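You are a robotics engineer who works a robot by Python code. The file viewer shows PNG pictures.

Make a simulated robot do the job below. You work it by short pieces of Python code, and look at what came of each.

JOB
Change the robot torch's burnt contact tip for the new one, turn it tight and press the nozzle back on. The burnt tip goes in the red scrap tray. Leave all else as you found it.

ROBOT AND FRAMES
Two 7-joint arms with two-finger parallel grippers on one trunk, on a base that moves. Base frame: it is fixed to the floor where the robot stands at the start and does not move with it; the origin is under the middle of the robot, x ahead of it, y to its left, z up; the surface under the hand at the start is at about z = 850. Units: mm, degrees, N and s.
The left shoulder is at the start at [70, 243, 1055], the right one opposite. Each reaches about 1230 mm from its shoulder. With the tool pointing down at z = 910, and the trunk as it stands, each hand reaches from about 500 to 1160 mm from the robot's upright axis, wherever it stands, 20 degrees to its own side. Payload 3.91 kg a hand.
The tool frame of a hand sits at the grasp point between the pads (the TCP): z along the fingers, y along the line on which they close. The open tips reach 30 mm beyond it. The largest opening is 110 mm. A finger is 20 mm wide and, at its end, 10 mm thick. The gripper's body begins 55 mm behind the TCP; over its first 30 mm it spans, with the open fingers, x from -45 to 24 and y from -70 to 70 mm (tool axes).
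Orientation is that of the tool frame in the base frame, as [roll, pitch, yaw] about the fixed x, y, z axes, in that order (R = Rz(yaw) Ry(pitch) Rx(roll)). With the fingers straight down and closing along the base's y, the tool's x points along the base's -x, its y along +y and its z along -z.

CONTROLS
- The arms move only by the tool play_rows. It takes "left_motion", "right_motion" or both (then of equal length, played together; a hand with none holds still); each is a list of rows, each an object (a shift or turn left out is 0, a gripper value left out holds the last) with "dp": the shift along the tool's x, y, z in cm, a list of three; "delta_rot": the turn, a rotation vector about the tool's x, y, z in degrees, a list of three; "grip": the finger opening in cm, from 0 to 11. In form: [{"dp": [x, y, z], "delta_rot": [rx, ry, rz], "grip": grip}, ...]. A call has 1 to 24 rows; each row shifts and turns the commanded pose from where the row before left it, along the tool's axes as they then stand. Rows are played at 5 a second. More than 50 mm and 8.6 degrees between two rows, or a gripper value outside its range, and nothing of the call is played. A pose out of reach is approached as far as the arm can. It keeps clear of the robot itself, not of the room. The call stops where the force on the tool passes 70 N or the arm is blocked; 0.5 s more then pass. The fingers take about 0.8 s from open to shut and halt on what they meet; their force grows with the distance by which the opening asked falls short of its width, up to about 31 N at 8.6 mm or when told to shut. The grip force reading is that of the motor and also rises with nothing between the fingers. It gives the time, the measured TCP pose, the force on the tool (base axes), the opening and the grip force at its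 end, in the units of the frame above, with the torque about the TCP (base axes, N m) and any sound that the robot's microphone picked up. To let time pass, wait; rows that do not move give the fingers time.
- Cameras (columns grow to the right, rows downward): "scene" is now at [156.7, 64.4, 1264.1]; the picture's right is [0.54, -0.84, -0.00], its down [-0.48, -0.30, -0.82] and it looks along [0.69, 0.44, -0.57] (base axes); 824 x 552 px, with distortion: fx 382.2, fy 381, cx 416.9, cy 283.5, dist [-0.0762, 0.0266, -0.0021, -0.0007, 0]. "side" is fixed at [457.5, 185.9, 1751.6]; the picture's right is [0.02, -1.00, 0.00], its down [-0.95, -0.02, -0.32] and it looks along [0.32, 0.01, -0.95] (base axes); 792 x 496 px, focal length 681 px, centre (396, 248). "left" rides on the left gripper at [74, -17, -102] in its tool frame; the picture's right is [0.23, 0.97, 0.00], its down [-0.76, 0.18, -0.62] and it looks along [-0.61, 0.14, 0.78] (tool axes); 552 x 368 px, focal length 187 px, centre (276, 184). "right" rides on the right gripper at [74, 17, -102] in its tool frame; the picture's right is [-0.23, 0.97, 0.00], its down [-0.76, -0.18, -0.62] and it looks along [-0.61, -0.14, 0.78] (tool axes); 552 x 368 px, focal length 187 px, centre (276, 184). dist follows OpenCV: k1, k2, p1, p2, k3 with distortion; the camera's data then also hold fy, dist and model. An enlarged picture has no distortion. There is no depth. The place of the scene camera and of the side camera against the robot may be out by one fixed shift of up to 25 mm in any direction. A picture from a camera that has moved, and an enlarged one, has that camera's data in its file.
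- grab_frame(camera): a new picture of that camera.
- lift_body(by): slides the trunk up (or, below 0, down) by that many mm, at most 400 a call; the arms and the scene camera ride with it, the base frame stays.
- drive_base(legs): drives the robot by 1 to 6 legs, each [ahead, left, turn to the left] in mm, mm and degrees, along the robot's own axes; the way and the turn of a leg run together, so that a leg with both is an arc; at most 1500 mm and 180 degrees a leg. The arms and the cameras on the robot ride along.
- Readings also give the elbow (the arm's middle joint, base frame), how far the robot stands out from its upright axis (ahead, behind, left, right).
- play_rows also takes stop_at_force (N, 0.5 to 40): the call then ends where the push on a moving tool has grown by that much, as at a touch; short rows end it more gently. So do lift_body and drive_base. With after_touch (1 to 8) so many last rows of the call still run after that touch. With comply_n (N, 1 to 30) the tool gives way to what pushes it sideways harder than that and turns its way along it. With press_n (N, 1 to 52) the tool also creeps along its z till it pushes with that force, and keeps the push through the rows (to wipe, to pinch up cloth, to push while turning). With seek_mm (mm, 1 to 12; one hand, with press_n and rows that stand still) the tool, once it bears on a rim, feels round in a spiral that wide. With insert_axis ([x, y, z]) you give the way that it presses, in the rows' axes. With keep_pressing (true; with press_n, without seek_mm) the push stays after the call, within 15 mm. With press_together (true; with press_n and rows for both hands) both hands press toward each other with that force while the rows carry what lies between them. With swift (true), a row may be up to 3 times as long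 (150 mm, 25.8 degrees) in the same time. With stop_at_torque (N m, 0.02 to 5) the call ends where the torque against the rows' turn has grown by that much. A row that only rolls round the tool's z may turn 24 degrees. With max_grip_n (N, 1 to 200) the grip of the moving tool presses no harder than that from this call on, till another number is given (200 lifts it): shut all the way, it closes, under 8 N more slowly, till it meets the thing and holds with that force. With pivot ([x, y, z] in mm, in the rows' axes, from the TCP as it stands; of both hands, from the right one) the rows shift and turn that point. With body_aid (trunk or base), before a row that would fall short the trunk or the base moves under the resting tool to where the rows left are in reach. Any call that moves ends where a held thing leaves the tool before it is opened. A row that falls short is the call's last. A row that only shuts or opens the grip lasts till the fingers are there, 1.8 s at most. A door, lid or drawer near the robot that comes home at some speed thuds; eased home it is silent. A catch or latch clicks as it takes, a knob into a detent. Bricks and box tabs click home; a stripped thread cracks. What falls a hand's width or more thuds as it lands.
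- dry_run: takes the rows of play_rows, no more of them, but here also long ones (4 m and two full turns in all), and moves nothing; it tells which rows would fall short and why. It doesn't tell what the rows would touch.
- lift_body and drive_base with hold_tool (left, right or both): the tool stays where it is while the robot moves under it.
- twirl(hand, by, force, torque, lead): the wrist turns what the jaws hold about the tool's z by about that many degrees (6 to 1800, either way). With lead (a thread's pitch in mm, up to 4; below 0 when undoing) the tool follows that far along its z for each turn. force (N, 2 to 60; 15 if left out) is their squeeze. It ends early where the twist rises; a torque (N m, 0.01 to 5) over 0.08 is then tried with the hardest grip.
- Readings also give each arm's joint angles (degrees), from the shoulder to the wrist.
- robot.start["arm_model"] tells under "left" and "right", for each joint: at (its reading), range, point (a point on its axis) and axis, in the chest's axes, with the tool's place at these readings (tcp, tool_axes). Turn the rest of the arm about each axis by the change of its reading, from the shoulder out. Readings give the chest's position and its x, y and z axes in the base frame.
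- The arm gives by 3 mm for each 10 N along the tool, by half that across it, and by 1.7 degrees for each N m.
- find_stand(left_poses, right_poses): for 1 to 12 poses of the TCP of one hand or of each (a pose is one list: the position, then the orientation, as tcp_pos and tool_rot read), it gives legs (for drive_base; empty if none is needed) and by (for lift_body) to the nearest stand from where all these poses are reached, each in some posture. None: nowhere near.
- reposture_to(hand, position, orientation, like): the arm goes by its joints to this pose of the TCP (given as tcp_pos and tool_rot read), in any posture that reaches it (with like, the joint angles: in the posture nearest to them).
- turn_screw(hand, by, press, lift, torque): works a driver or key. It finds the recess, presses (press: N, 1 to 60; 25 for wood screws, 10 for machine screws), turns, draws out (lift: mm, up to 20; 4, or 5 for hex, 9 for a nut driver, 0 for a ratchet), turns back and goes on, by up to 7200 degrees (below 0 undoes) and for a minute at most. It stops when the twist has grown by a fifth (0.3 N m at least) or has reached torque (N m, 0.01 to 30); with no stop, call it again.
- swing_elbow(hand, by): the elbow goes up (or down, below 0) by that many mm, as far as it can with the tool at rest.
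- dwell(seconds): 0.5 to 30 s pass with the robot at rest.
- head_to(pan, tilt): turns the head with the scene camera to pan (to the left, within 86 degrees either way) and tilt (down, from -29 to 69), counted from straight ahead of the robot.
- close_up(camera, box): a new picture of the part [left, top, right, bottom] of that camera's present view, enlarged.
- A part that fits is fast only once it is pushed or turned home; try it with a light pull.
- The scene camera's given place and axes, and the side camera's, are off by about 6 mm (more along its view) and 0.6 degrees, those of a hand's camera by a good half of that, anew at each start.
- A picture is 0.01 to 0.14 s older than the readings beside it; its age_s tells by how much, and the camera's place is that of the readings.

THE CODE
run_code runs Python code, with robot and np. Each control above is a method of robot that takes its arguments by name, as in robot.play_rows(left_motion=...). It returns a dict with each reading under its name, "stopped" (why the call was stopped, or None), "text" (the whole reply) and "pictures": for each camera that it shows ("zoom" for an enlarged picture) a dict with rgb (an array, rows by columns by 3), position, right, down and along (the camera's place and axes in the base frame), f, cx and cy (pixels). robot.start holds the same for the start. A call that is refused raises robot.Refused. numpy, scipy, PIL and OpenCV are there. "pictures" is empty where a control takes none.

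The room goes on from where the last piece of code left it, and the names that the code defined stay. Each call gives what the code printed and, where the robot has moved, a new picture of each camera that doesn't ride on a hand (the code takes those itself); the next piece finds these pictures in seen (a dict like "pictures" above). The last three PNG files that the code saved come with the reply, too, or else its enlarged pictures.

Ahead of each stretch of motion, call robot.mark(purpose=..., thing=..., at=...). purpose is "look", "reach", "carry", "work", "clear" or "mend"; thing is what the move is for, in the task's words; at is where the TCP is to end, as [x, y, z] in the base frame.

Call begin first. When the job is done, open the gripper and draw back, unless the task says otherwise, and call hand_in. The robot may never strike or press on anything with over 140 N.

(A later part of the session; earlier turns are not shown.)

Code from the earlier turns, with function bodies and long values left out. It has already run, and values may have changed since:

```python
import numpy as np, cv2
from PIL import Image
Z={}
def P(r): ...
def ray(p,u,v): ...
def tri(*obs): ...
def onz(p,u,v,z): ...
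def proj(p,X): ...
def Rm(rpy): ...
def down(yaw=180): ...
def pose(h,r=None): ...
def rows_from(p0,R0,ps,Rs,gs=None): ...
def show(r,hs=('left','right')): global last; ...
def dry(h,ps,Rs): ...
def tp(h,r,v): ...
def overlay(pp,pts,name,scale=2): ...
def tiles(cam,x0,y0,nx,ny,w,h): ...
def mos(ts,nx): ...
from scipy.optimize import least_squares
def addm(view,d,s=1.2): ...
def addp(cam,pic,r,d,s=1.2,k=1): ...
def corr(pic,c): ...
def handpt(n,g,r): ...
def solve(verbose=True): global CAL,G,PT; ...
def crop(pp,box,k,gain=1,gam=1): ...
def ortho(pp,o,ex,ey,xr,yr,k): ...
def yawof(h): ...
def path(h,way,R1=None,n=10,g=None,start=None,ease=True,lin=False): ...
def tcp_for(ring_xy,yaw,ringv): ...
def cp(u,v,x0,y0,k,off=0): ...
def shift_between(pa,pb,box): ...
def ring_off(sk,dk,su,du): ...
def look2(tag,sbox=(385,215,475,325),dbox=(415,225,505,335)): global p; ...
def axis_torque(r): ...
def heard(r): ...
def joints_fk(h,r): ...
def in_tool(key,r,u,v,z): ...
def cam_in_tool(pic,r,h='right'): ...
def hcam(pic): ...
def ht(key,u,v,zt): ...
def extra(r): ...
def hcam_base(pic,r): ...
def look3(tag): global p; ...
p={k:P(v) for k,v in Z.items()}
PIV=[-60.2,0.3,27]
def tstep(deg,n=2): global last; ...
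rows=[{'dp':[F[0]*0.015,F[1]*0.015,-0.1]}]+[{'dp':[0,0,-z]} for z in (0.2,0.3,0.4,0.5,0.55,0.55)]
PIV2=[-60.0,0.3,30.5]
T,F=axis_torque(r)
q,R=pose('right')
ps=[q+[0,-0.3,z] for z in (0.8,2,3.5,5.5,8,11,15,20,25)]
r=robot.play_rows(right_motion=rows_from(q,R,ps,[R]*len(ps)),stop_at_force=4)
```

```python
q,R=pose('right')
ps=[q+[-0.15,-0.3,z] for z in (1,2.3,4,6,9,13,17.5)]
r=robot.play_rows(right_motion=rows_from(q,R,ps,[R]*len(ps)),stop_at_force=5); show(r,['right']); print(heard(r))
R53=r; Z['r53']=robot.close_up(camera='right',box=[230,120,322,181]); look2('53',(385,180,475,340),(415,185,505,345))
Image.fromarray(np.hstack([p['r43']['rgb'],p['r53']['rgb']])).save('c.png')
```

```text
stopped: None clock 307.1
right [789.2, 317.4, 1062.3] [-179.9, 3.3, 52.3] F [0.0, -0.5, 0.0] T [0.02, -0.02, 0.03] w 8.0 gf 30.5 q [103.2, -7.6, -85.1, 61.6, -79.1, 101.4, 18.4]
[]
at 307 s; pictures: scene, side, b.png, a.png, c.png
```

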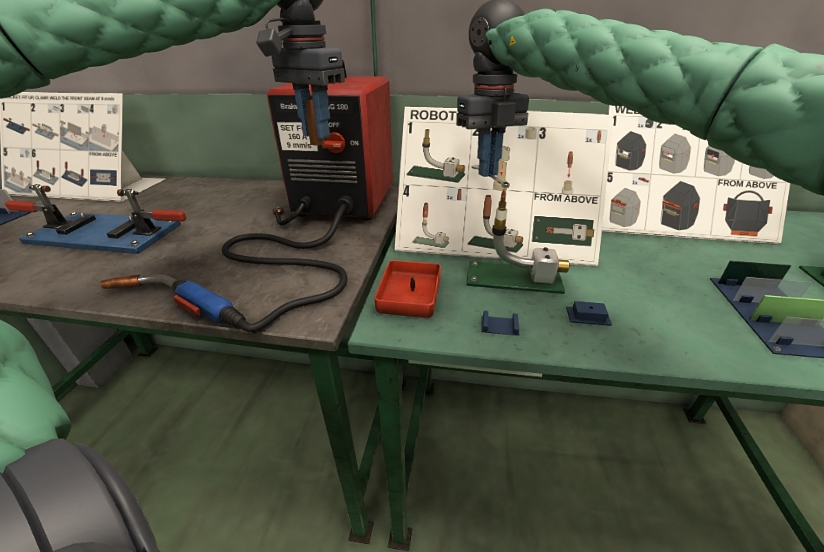

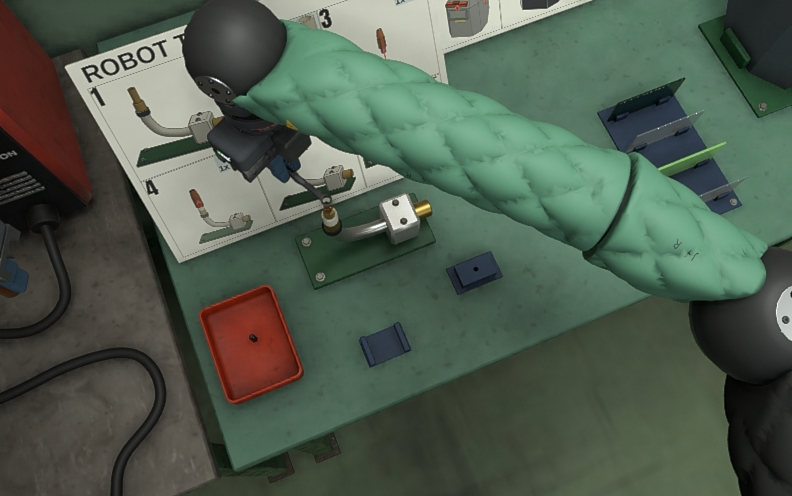

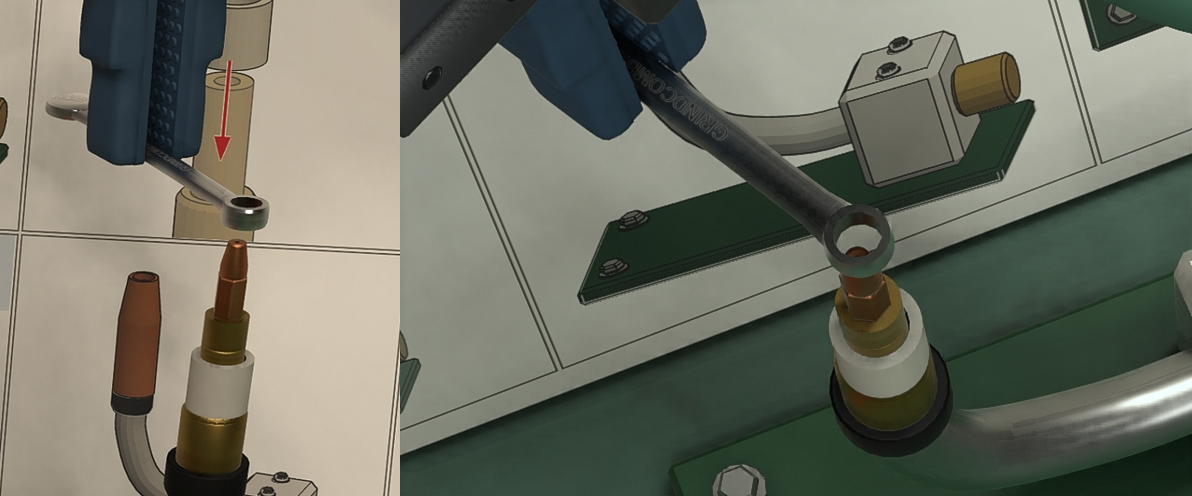

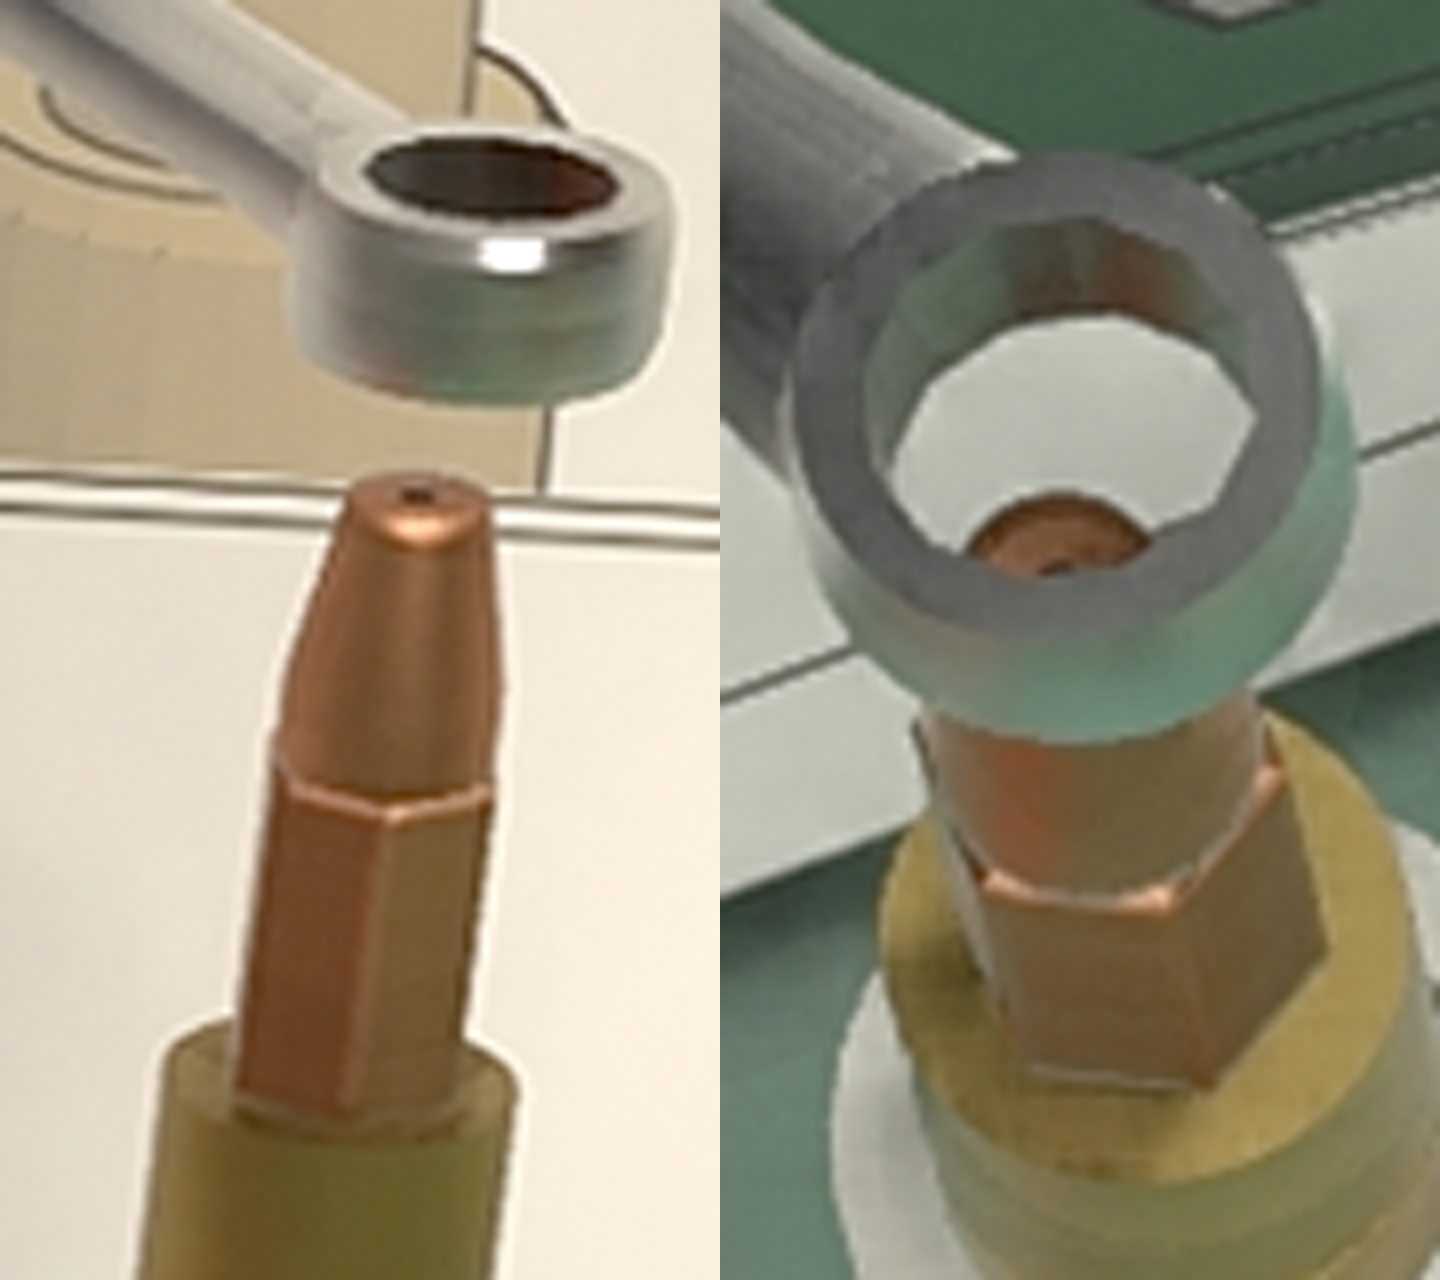

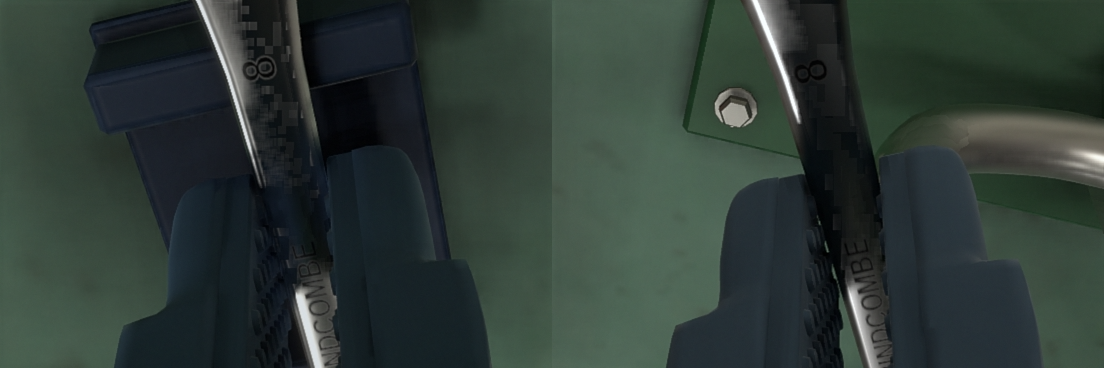

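```python
robot.mark(purpose='carry',thing='8 mm spanner',at=[1050,-25.5,880.5])
q,R=pose('right')
Rb=Rm([180,3.2,75.0])
rows=path('right',[[792,308,1078],[808,255,1086],[880,85,1062],[990,-18,982],[1046,-25.5,915],[1050,-25.5,889]],Rb,n=17)
r=robot.play_rows(right_motion=rows); show(r,['right']); print(heard(r)); R54=r
Z['s54']=robot.close_up(camera='scene',box=[606,200,744,292])
Z['sd54']=robot.close_up(camera='side',box=[484,20,616,103])
```

```text
stopped: None clock 311.0
right [1051.1, -26.0, 890.5] [179.9, 3.0, 75.2] F [0.3, -0.4, -0.7] T [0.02, 0.01, 0.0] w 8.0 gf 30.9 q [92.4, 7.1, -90.7, 41.7, -90.4, 93.1, -40.7]
[]
at 311 s; pictures: scene, side, 288_zoom.png, 289_zoom.png
```

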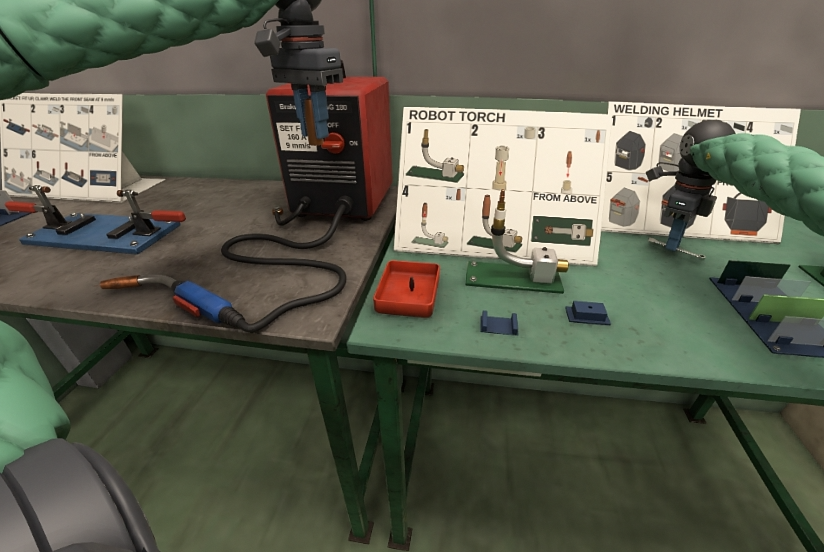

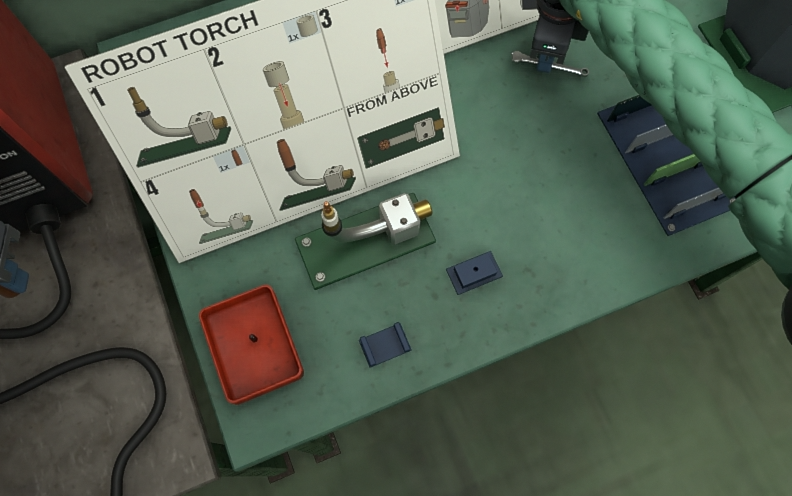

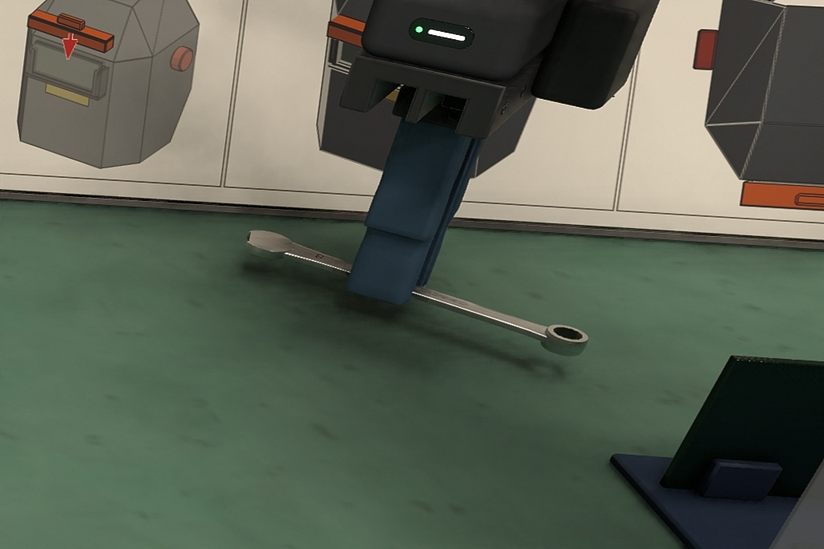

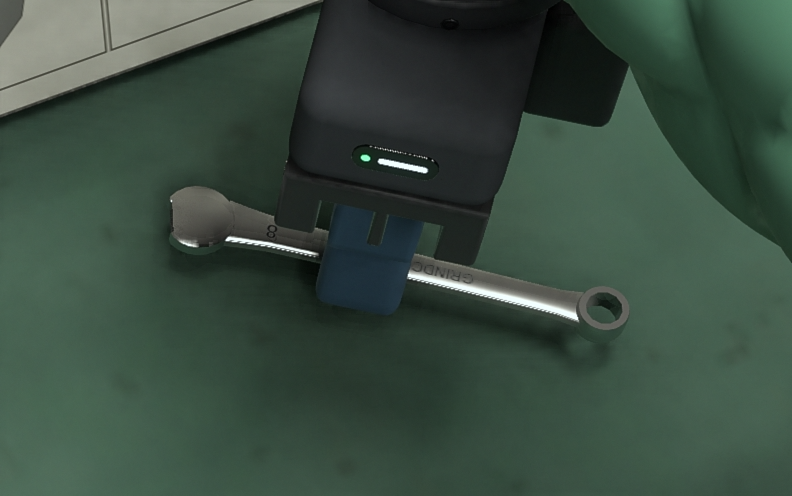

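```python
q,R=pose('right')
ps=[q+[-1.0,0,-z] for z in (3.5,6.5,8.2,9.4,10.5,11.5,12.5,13.5)]
r=robot.play_rows(right_motion=rows_from(q,R,ps,[R]*len(ps)),stop_at_force=2.5); show(r,['right']); R55=r
if r['stopped']:
    robot.mark(purpose='clear',thing='8 mm spanner',at=[900,-70,1060])
    q,R=pose('right')
    rows=[{'grip':2.4}]+path('right',[[q[0]-2,q[1],912],[1000,-42,990],[900,-70,1060]],down(90),n=9)
    r=robot.play_rows(right_motion=rows); show(r,['right']); print(heard(r)); R56=r
Z['sd56']=robot.close_up(camera='side',box=[484,20,616,103])
Z['s56']=robot.close_up(camera='scene',box=[606,210,744,302])
Z['l56']=robot.close_up(camera='left',box=[184,120,368,243])
```

```text
stopped: stopped in row 8 (right hand): the force on the tool changed by as much as was asked; the commanded pose now lies on the row's line, as far along as the tool got clock 313.2
right [1050.9, -24.7, 880.9] [179.8, 3.1, 75.2] F [0.3, 1.3, -0.4] T [-0.01, 0.0, 0.01] w 8.0 gf 31.0 q [91.9, 7.2, -90.9, 42.1, -90.5, 92.6, -40.4]
stopped: None clock 315.9
right [899.1, -67.8, 1060.4] [179.8, 0.0, 89.8] F [0.6, 0.0, 0.3] T [-0.02, -0.02, 0.02] w 23.7 gf 0.0 q [100.5, 25.4, -84.3, 77.3, -83.3, 101.4, -36.8]
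[]
at 316 s; pictures: scene, side, 293_zoom.png, 294_zoom.png, 295_zoom.png
```

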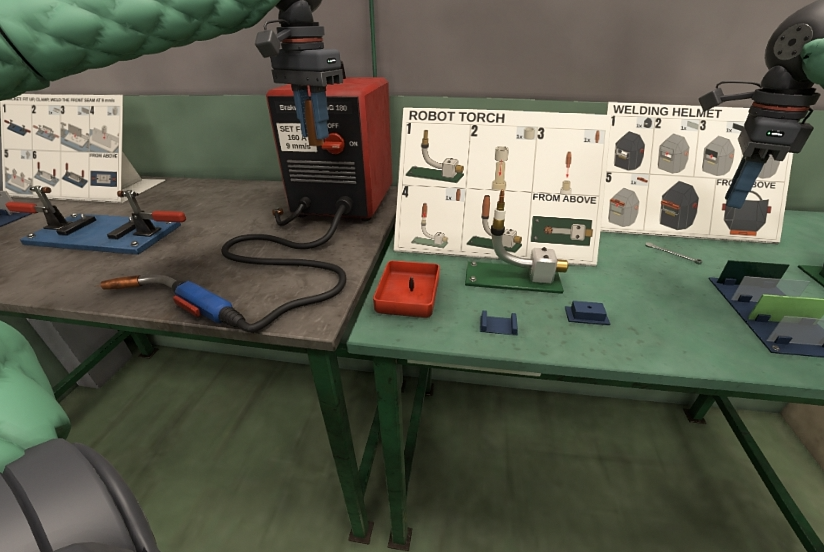

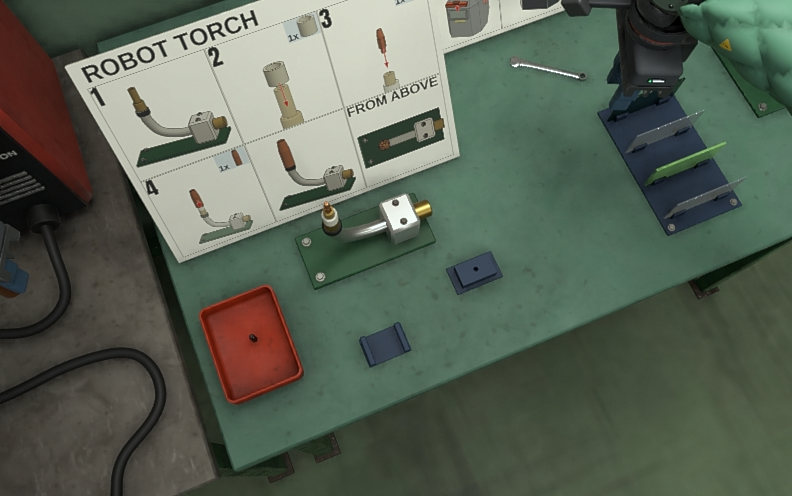

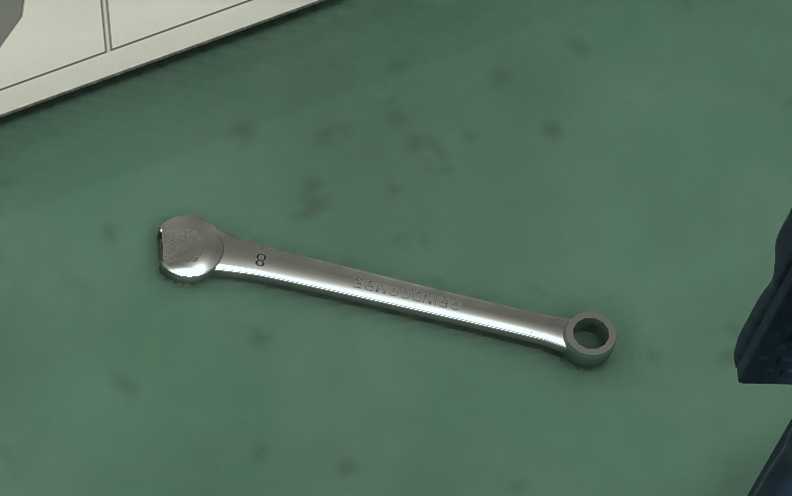

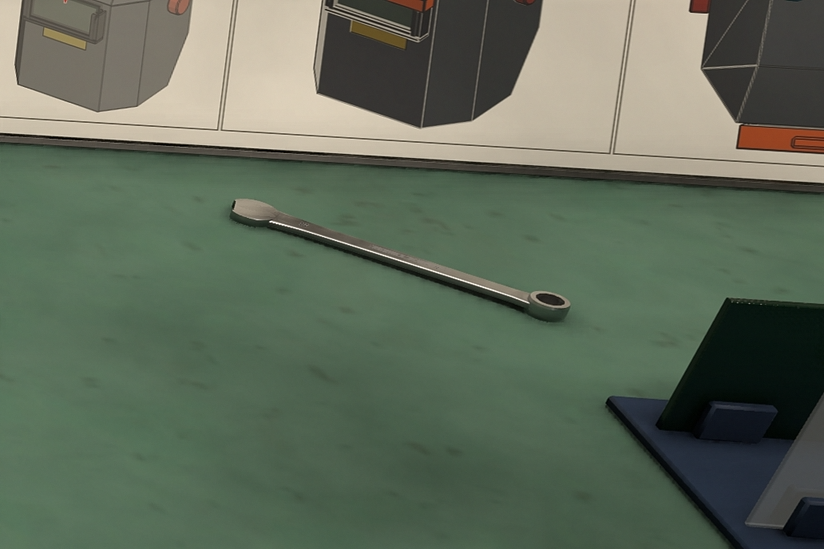

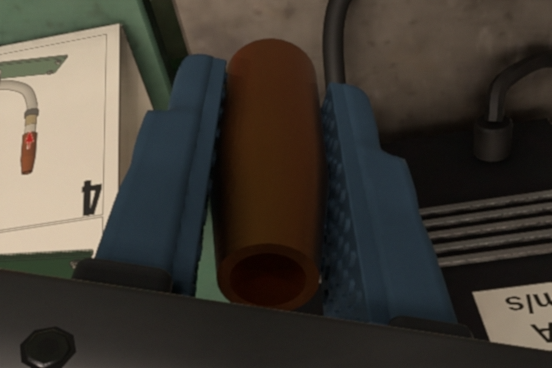

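```python
robot.mark(purpose='carry',thing='nozzle',at=[752.5,269.3,999])
Rn=Rm([179.9,0.2,-179.9])
rows=path('left',[[700,400,1124],[748,278,1102],[752.4,269.3,1082]],Rn,n=12)
r=robot.play_rows(left_motion=rows); show(r,['left']); R57=r
def lookN(tag):
    global p
    Z['s'+tag]=robot.close_up(camera='scene',box=[430,160,568,252])
    Z['l'+tag]=robot.close_up(camera='left',box=[230,95,322,156])
    Z['sd'+tag]=robot.close_up(camera='side',box=[250,160,382,243])
    p={k:P(v) for k,v in Z.items()}
lookN('57')
```

```text
stopped: None clock 318.9
left [751.9, 268.7, 1081.2] [180.0, 0.1, -179.9] F [-0.2, 0.3, -0.5] T [0.01, -0.02, 0.0] w 23.9 gf 30.8 q [-40.6, 137.5, 47.4, 103.1, 122.1, -78.8, 44.2]
at 319 s; pictures: scene, side, 298_zoom.png, 299_zoom.png, 300_zoom.png
```

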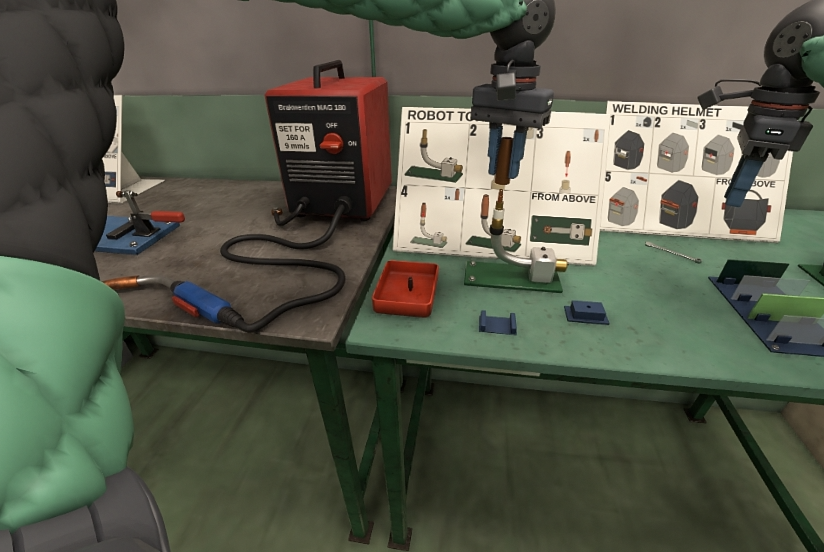

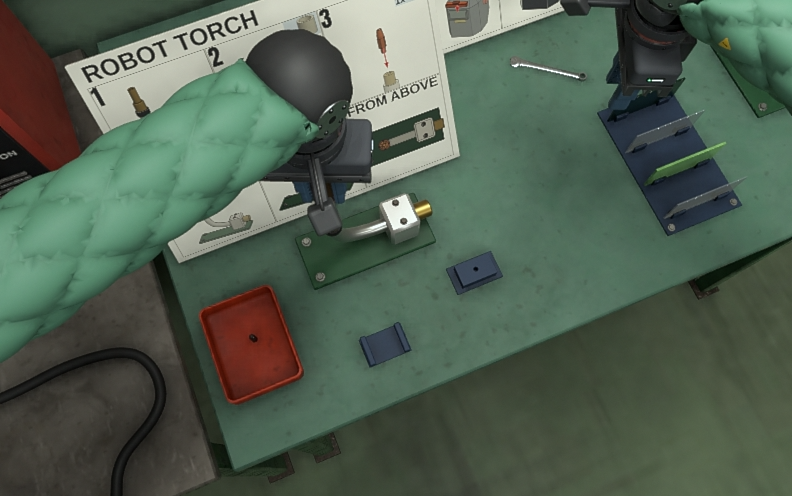

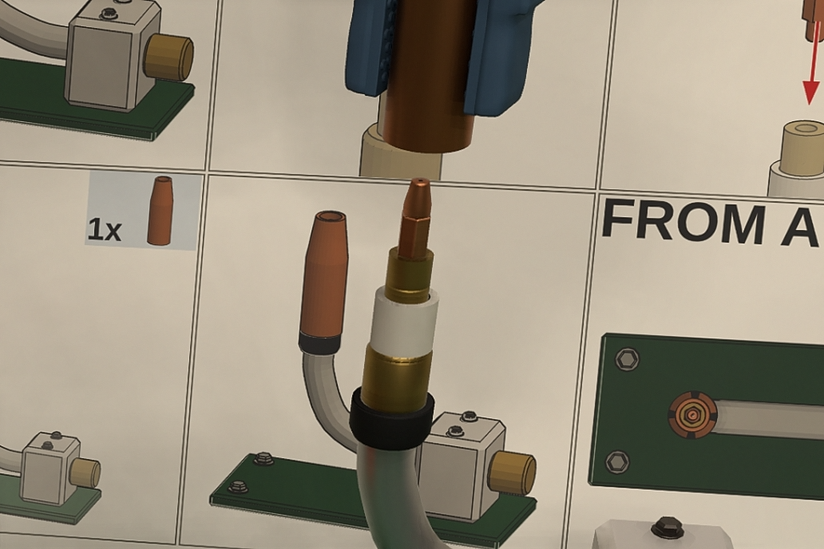

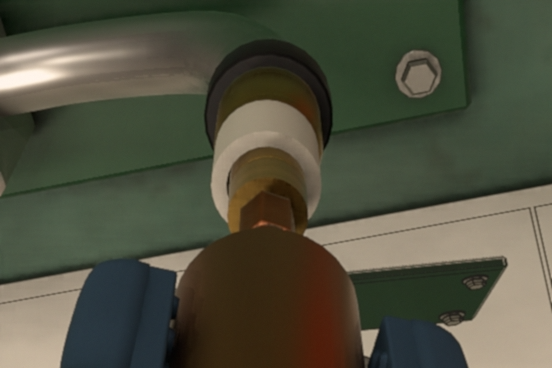

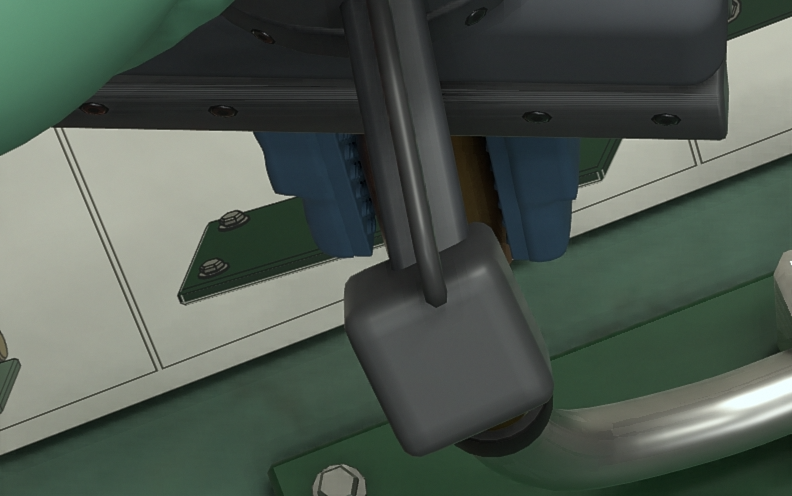

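```python
def circle_overlay(c,items,k,box):
    im=crop(c,box,k,1.3,0.7).copy()
    for X,rad in items:
        for a in np.radians(np.arange(0,360,10)):
            u,v=proj(c,np.array(X)+rad*np.array([np.cos(a),np.sin(a),0]))
            cv2.circle(im,(int(round((u-box[0]+0.5)*k-0.5)),int(round((v-box[1]+0.5)*k-0.5))),1,(0,255,255),-1)
    return im
cs=corr(p['s57'],CAL['scene']); cl=corr(p['l57'],CAL['left'])
Image.fromarray(np.hstack([crop(cs,(365,90,495,330),4,1.3,0.7),crop(cl,(160,128,380,368),4,1.3,0.7)])).save('a.png')
```

```text
at 319 s; pictures: a.png
```

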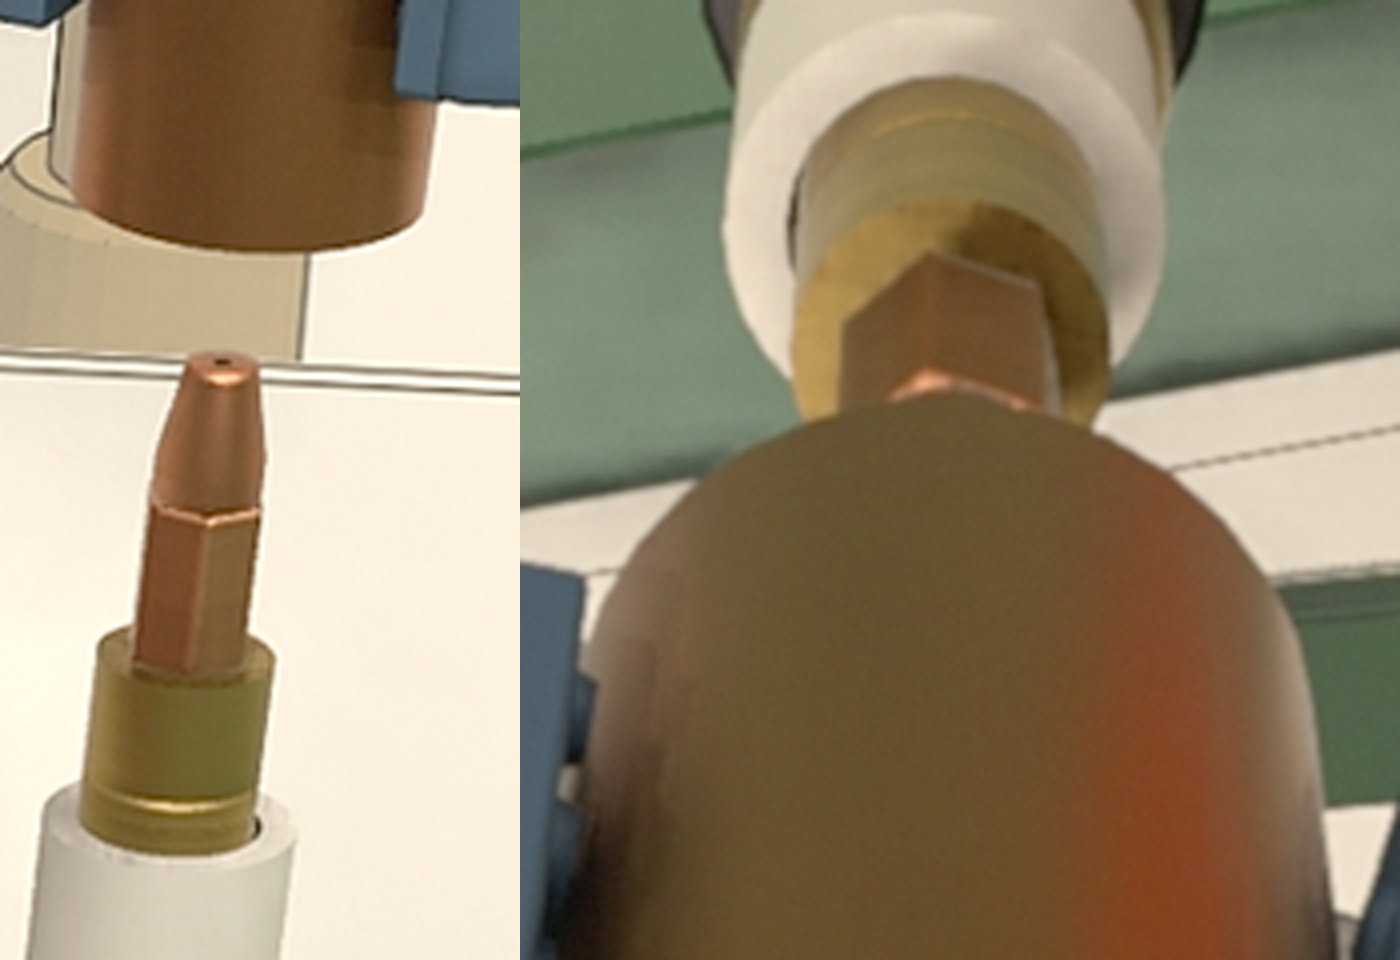

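```python
def fit_circle(obs,X0,r0):
    A=np.radians(np.arange(0,360,0.5));C=np.c_[np.cos(A),np.sin(A),0*A]
    def res(x):
        e=[]
        for c,pts in obs:
            q=x[:3]+x[3]*C-c['position'];z=q@c['along']
            uv=np.c_[c['cx']+c['f']*(q@c['right'])/z,c['cy']+c['f']*(q@c['down'])/z]
            ctr=uv.mean(0)
            for pt in pts:
                d=np.linalg.norm(uv-pt,axis=1);i=d.argmin()
                t=uv[(i+1)%len(uv)]-uv[i-1];n=np.array([t[1],-t[0]])/np.linalg.norm(t)
                e.append((np.array(pt)-uv[i])@n)
        return np.array(e)
    s=least_squares(res,np.r_[X0,r0],diff_step=1e-4);return s.x.round(2),round(float(np.abs(s.fun).max()),2)
a=lambda L:[cp(u,v,365,90,4) for u,v in L]; b=lambda L:[cp(u,v,160,128,4,520) for u,v in L]
noz=fit_circle([(cs,a([(69,180),(100,218),(160,241),(250,253),(340,247),(400,232),(424,205)])),(cl,b([(600,617),(660,521),(760,445),(850,410),(950,399),(1090,429),(1180,482),(1270,582)]))],[752.5,269,1036],12.5)
hol=fit_circle([(cs,a([(95,652),(128,627),(275,660),(249,635),(185,685)])),(cl,b([(792,355),(830,253),(950,199),(1070,252),(1111,350),(1095,421),(803,418)]))],[752.5,269,1004],6.5)
dif=fit_circle([(cs,a([(43,812),(80,782),(296,828),(261,793),(170,868)])),(cl,b([(724,222),(770,95),(945,14),(1110,88),(1165,225),(1113,368),(785,378)]))],[752.5,269,992],9.5)
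print(noz,hol,dif,noz[0][:3]-hol[0][:3],noz[0][:3]-dif[0][:3])
```

```text
(array([ 751.14,  267.5 , 1039.6 ,   12.37]), 2.73) (array([ 752.06,  267.84, 1004.1 ,    6.46]), 3.58) (array([752.1 , 267.56, 991.17,   9.35]), 3.53) [-0.92 -0.34 35.5 ] [-0.96 -0.06 48.43]
at 319 s; pictures: none, as the robot has not moved
```

```python
q,R=pose('left')
c=np.array([0.9,0.4,0])
ps=[q+c*0.6+[0,0,-6],q+c+[0,0,-16],q+c+[0,0,-28],q+c+[0,0,-38],q+c+[0,0,-44]]
r=robot.play_rows(left_motion=rows_from(q,R,ps,[R]*len(ps))); show(r,['left']); R58=r
lookN('58')
cs=corr(p['s58'],CAL['scene']); cl=corr(p['l58'],CAL['left'])
Image.fromarray(np.hstack([crop(cs,(345,220,475,460),4,1.3,0.7),crop(cl,(160,98,380,338),4,1.3,0.7)])).save('a.png')
```

```text
stopped: None clock 320.2
left [754.7, 269.7, 1035.3] [180.0, 0.1, -179.9] F [0.1, 0.6, -0.6] T [0.03, -0.03, 0.01] w 23.9 gf 31.1 q [-43.2, 137.2, 46.4, 104.6, 119.7, -75.6, 45.2]
at 320 s; pictures: scene, side, a.png
```

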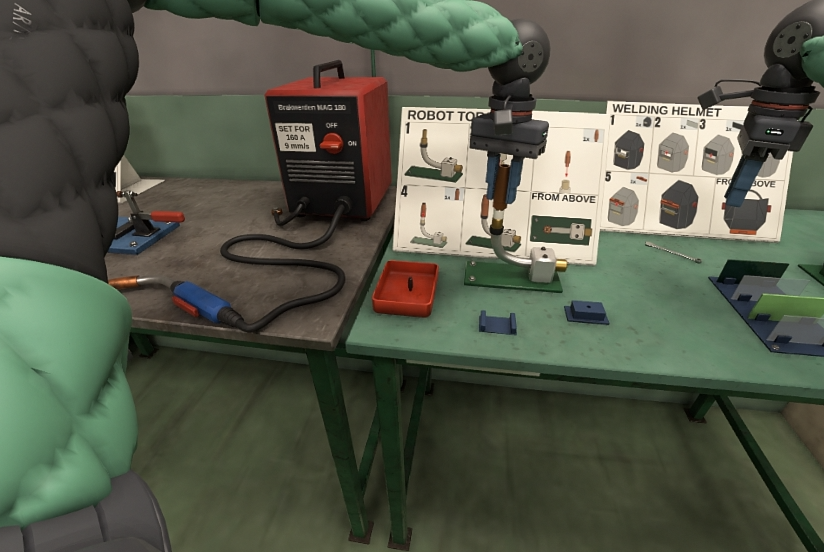

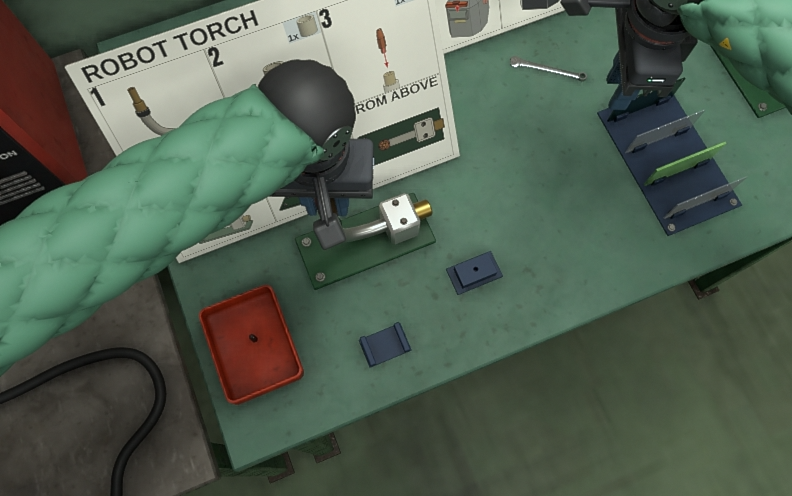

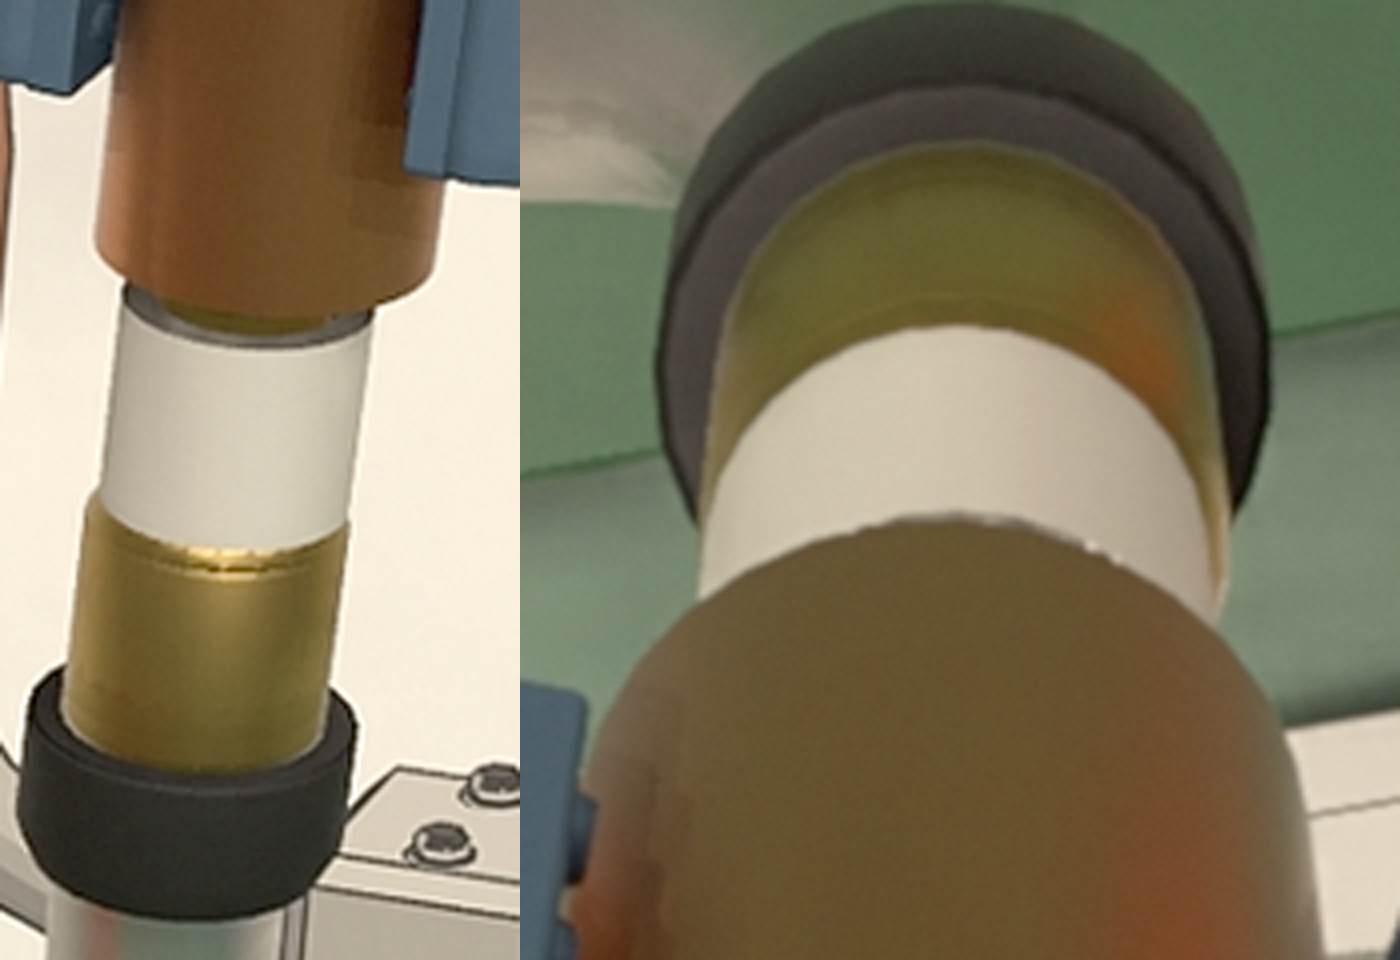

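```python
a=lambda L:[cp(u,v,345,220,4) for u,v in L]; b=lambda L:[cp(u,v,160,98,4,520) for u,v in L]
noz=fit_circle([(cs,a([(96,236),(125,278),(185,305),(265,317),(345,314),(405,297),(434,266)])),(cl,b([(600,728),(660,641),(760,565),(850,530),(950,518),(1090,549),(1180,601),(1270,701)]))],[752.5,269,994],12.4)
col=fit_circle([(cs,a([(28,708),(62,666),(358,732),(331,688),(190,793)])),(cl,b([(664,365),(715,214),(830,112),(965,85),(1110,121),(1225,229),(1269,370),(1238,510),(695,515)]))],[752.5,269,957],12.5)
brs=fit_circle([(cs,a([(61,708),(100,752),(195,774),(290,762),(327,728)])),(cl,b([(750,257),(850,166),(965,143),(1080,166),(1170,243)]))],[752.5,269,957],10)
print(noz,col,brs,noz[0][:3]-col[0][:3],noz[0][:3]-brs[0][:3])
```

```text
(array([754.56, 268.23, 994.29,  12.4 ]), 1.96) (array([752.77, 268.61, 956.51,  12.23]), 2.49) (array([752.53, 268.63, 956.9 ,  10.01]), 1.49) [ 1.79 -0.38 37.78] [ 2.03 -0.4  37.39]
at 320 s; pictures: none, as the robot has not moved
```

```python
robot.mark(purpose='work',thing='nozzle',at=[752.7,269.6,998])
q,R=pose('left')
c=np.array([-1.7,0.4,0])
ps=[q+c+[0,0,-z] for z in (0.5,2,4,6.5,9.5,13,16,18.5,21,23.5,26,28.5,31,33)]
r=robot.play_rows(left_motion=rows_from(q,R,ps,[R]*len(ps)),stop_at_force=7); show(r,['left']); print(heard(r)); R59=r
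lookN('59')
cs=corr(p['s59'],CAL['scene']); cl=corr(p['l59'],CAL['left'])
Image.fromarray(np.hstack([crop(cs,(345,220,475,460),4,1.3,0.7),crop(cl,(160,98,380,338),4,1.3,0.7)])).save('a.png')
```

```text
stopped: stopped in row 14 (left hand): the force on the tool changed by as much as was asked; the commanded pose now lies on the row's line, as far along as the tool got clock 323.6
left [751.6, 268.9, 1010.0] [-179.9, -0.1, -180.0] F [-1.3, -1.4, -5.5] T [-0.06, 0.05, -0.01] w 23.9 gf 30.9 q [-44.3, 137.0, 45.3, 105.8, 118.4, -73.3, 45.9]
[]
at 324 s; pictures: scene, side, a.png
```

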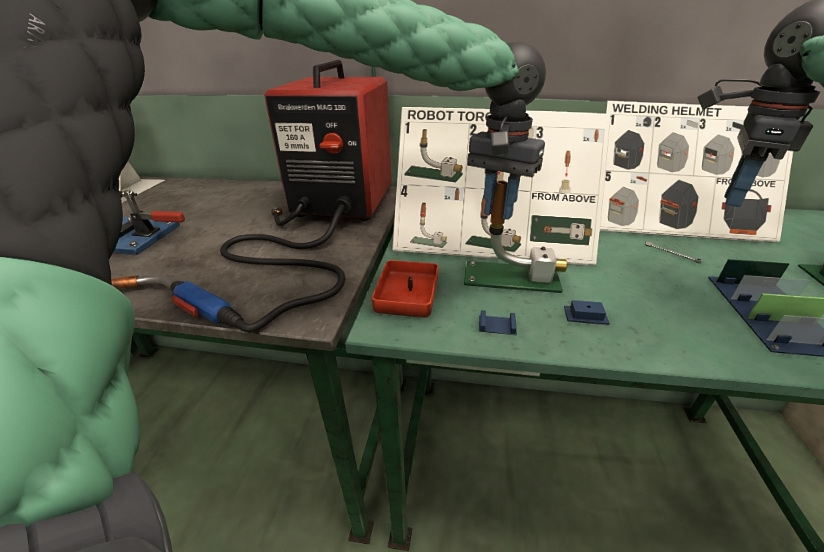

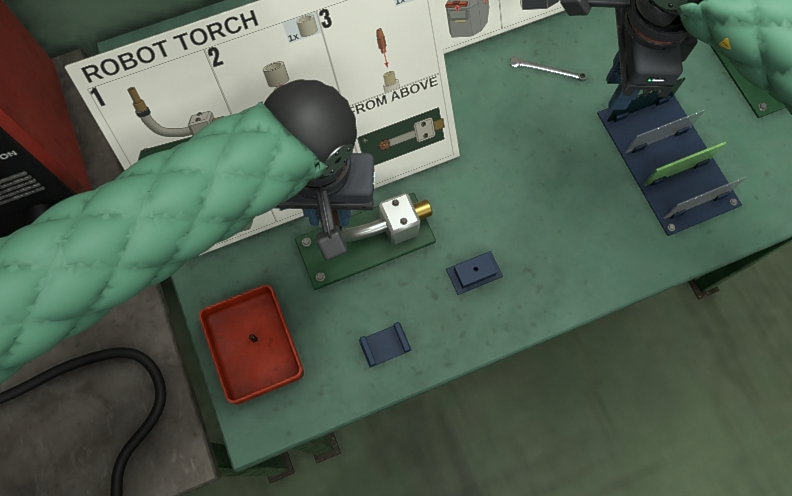

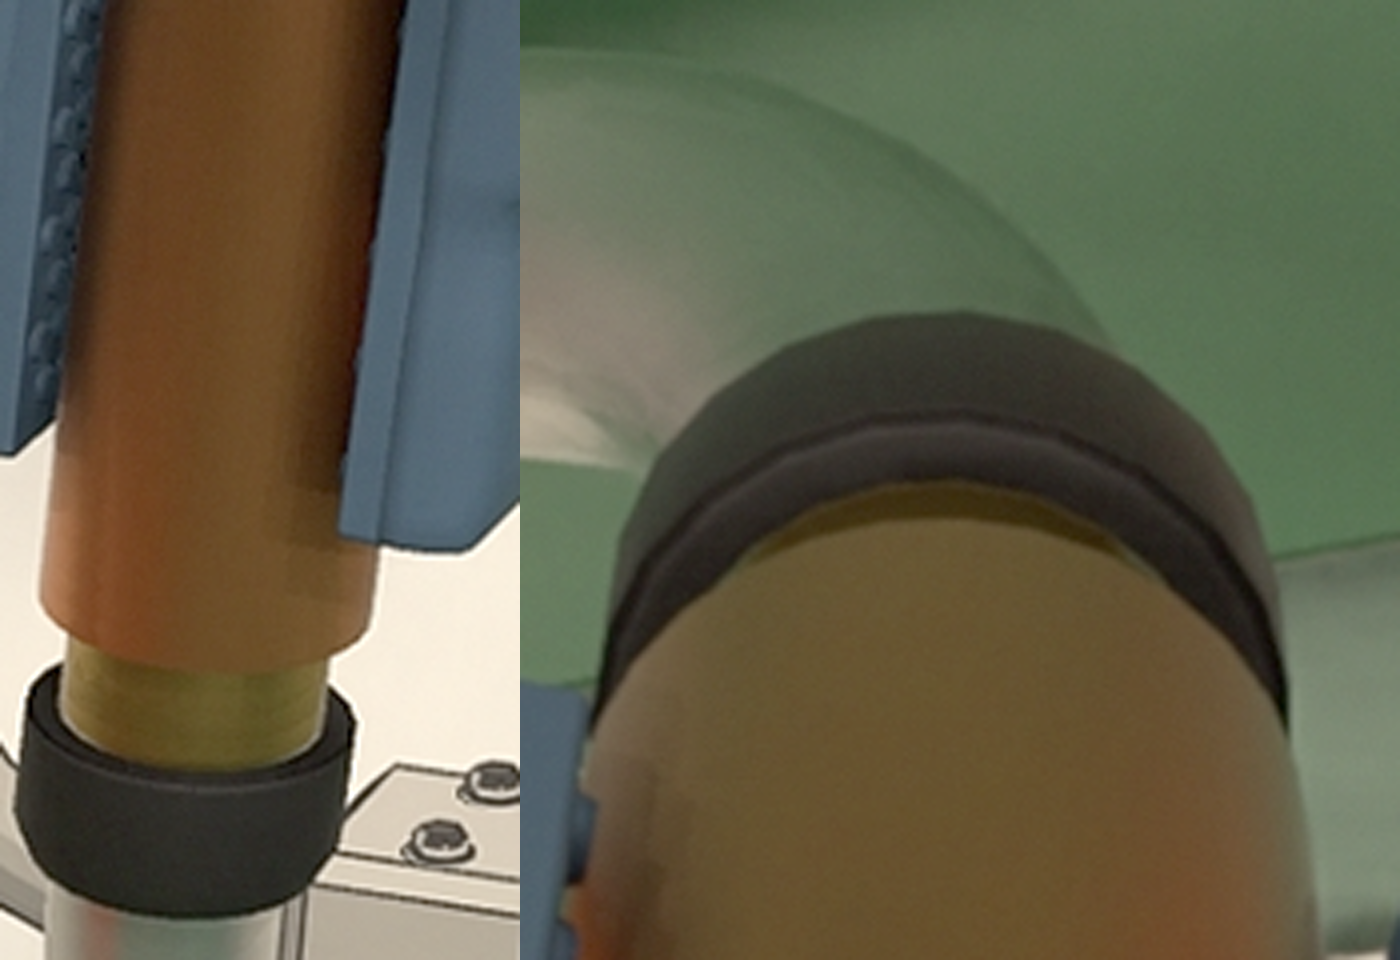

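```python
r=robot.play_rows(left_motion=[{}]*12,press_n=24); show(r,['left']); print(r.get('left_mean force'),extra(r)); R60=r
lookN('60')
Z['l60b']=robot.close_up(camera='left',box=[184,120,368,243])
Image.fromarray(np.hstack([crop(P(Z['s3']),(320,130,500,470),3,1.3,0.7),crop(p['s60'],(320,130,500,470),3,1.3,0.7)])).save('a.png')
Image.fromarray(np.hstack([P(Z['l3'])['rgb'],P(Z['l60b'])['rgb']])).save('b.png')
```

```text
stopped: None clock 326.1
left [750.9, 269.4, 998.4] [179.9, 0.3, 180.0] F [-5.0, 1.9, 24.0] T [0.04, 0.04, 0.0] w 24.0 gf 30.9 q [-45.1, 137.2, 44.8, 105.9, 117.7, -72.2, 46.0]
[-2.83, 0.76, 16.24] ["left joints allow a turn about the tool's z of: [220.0, -130.0]", 'heard: snap']
at 326 s; pictures: scene, side, a.png, b.png
```

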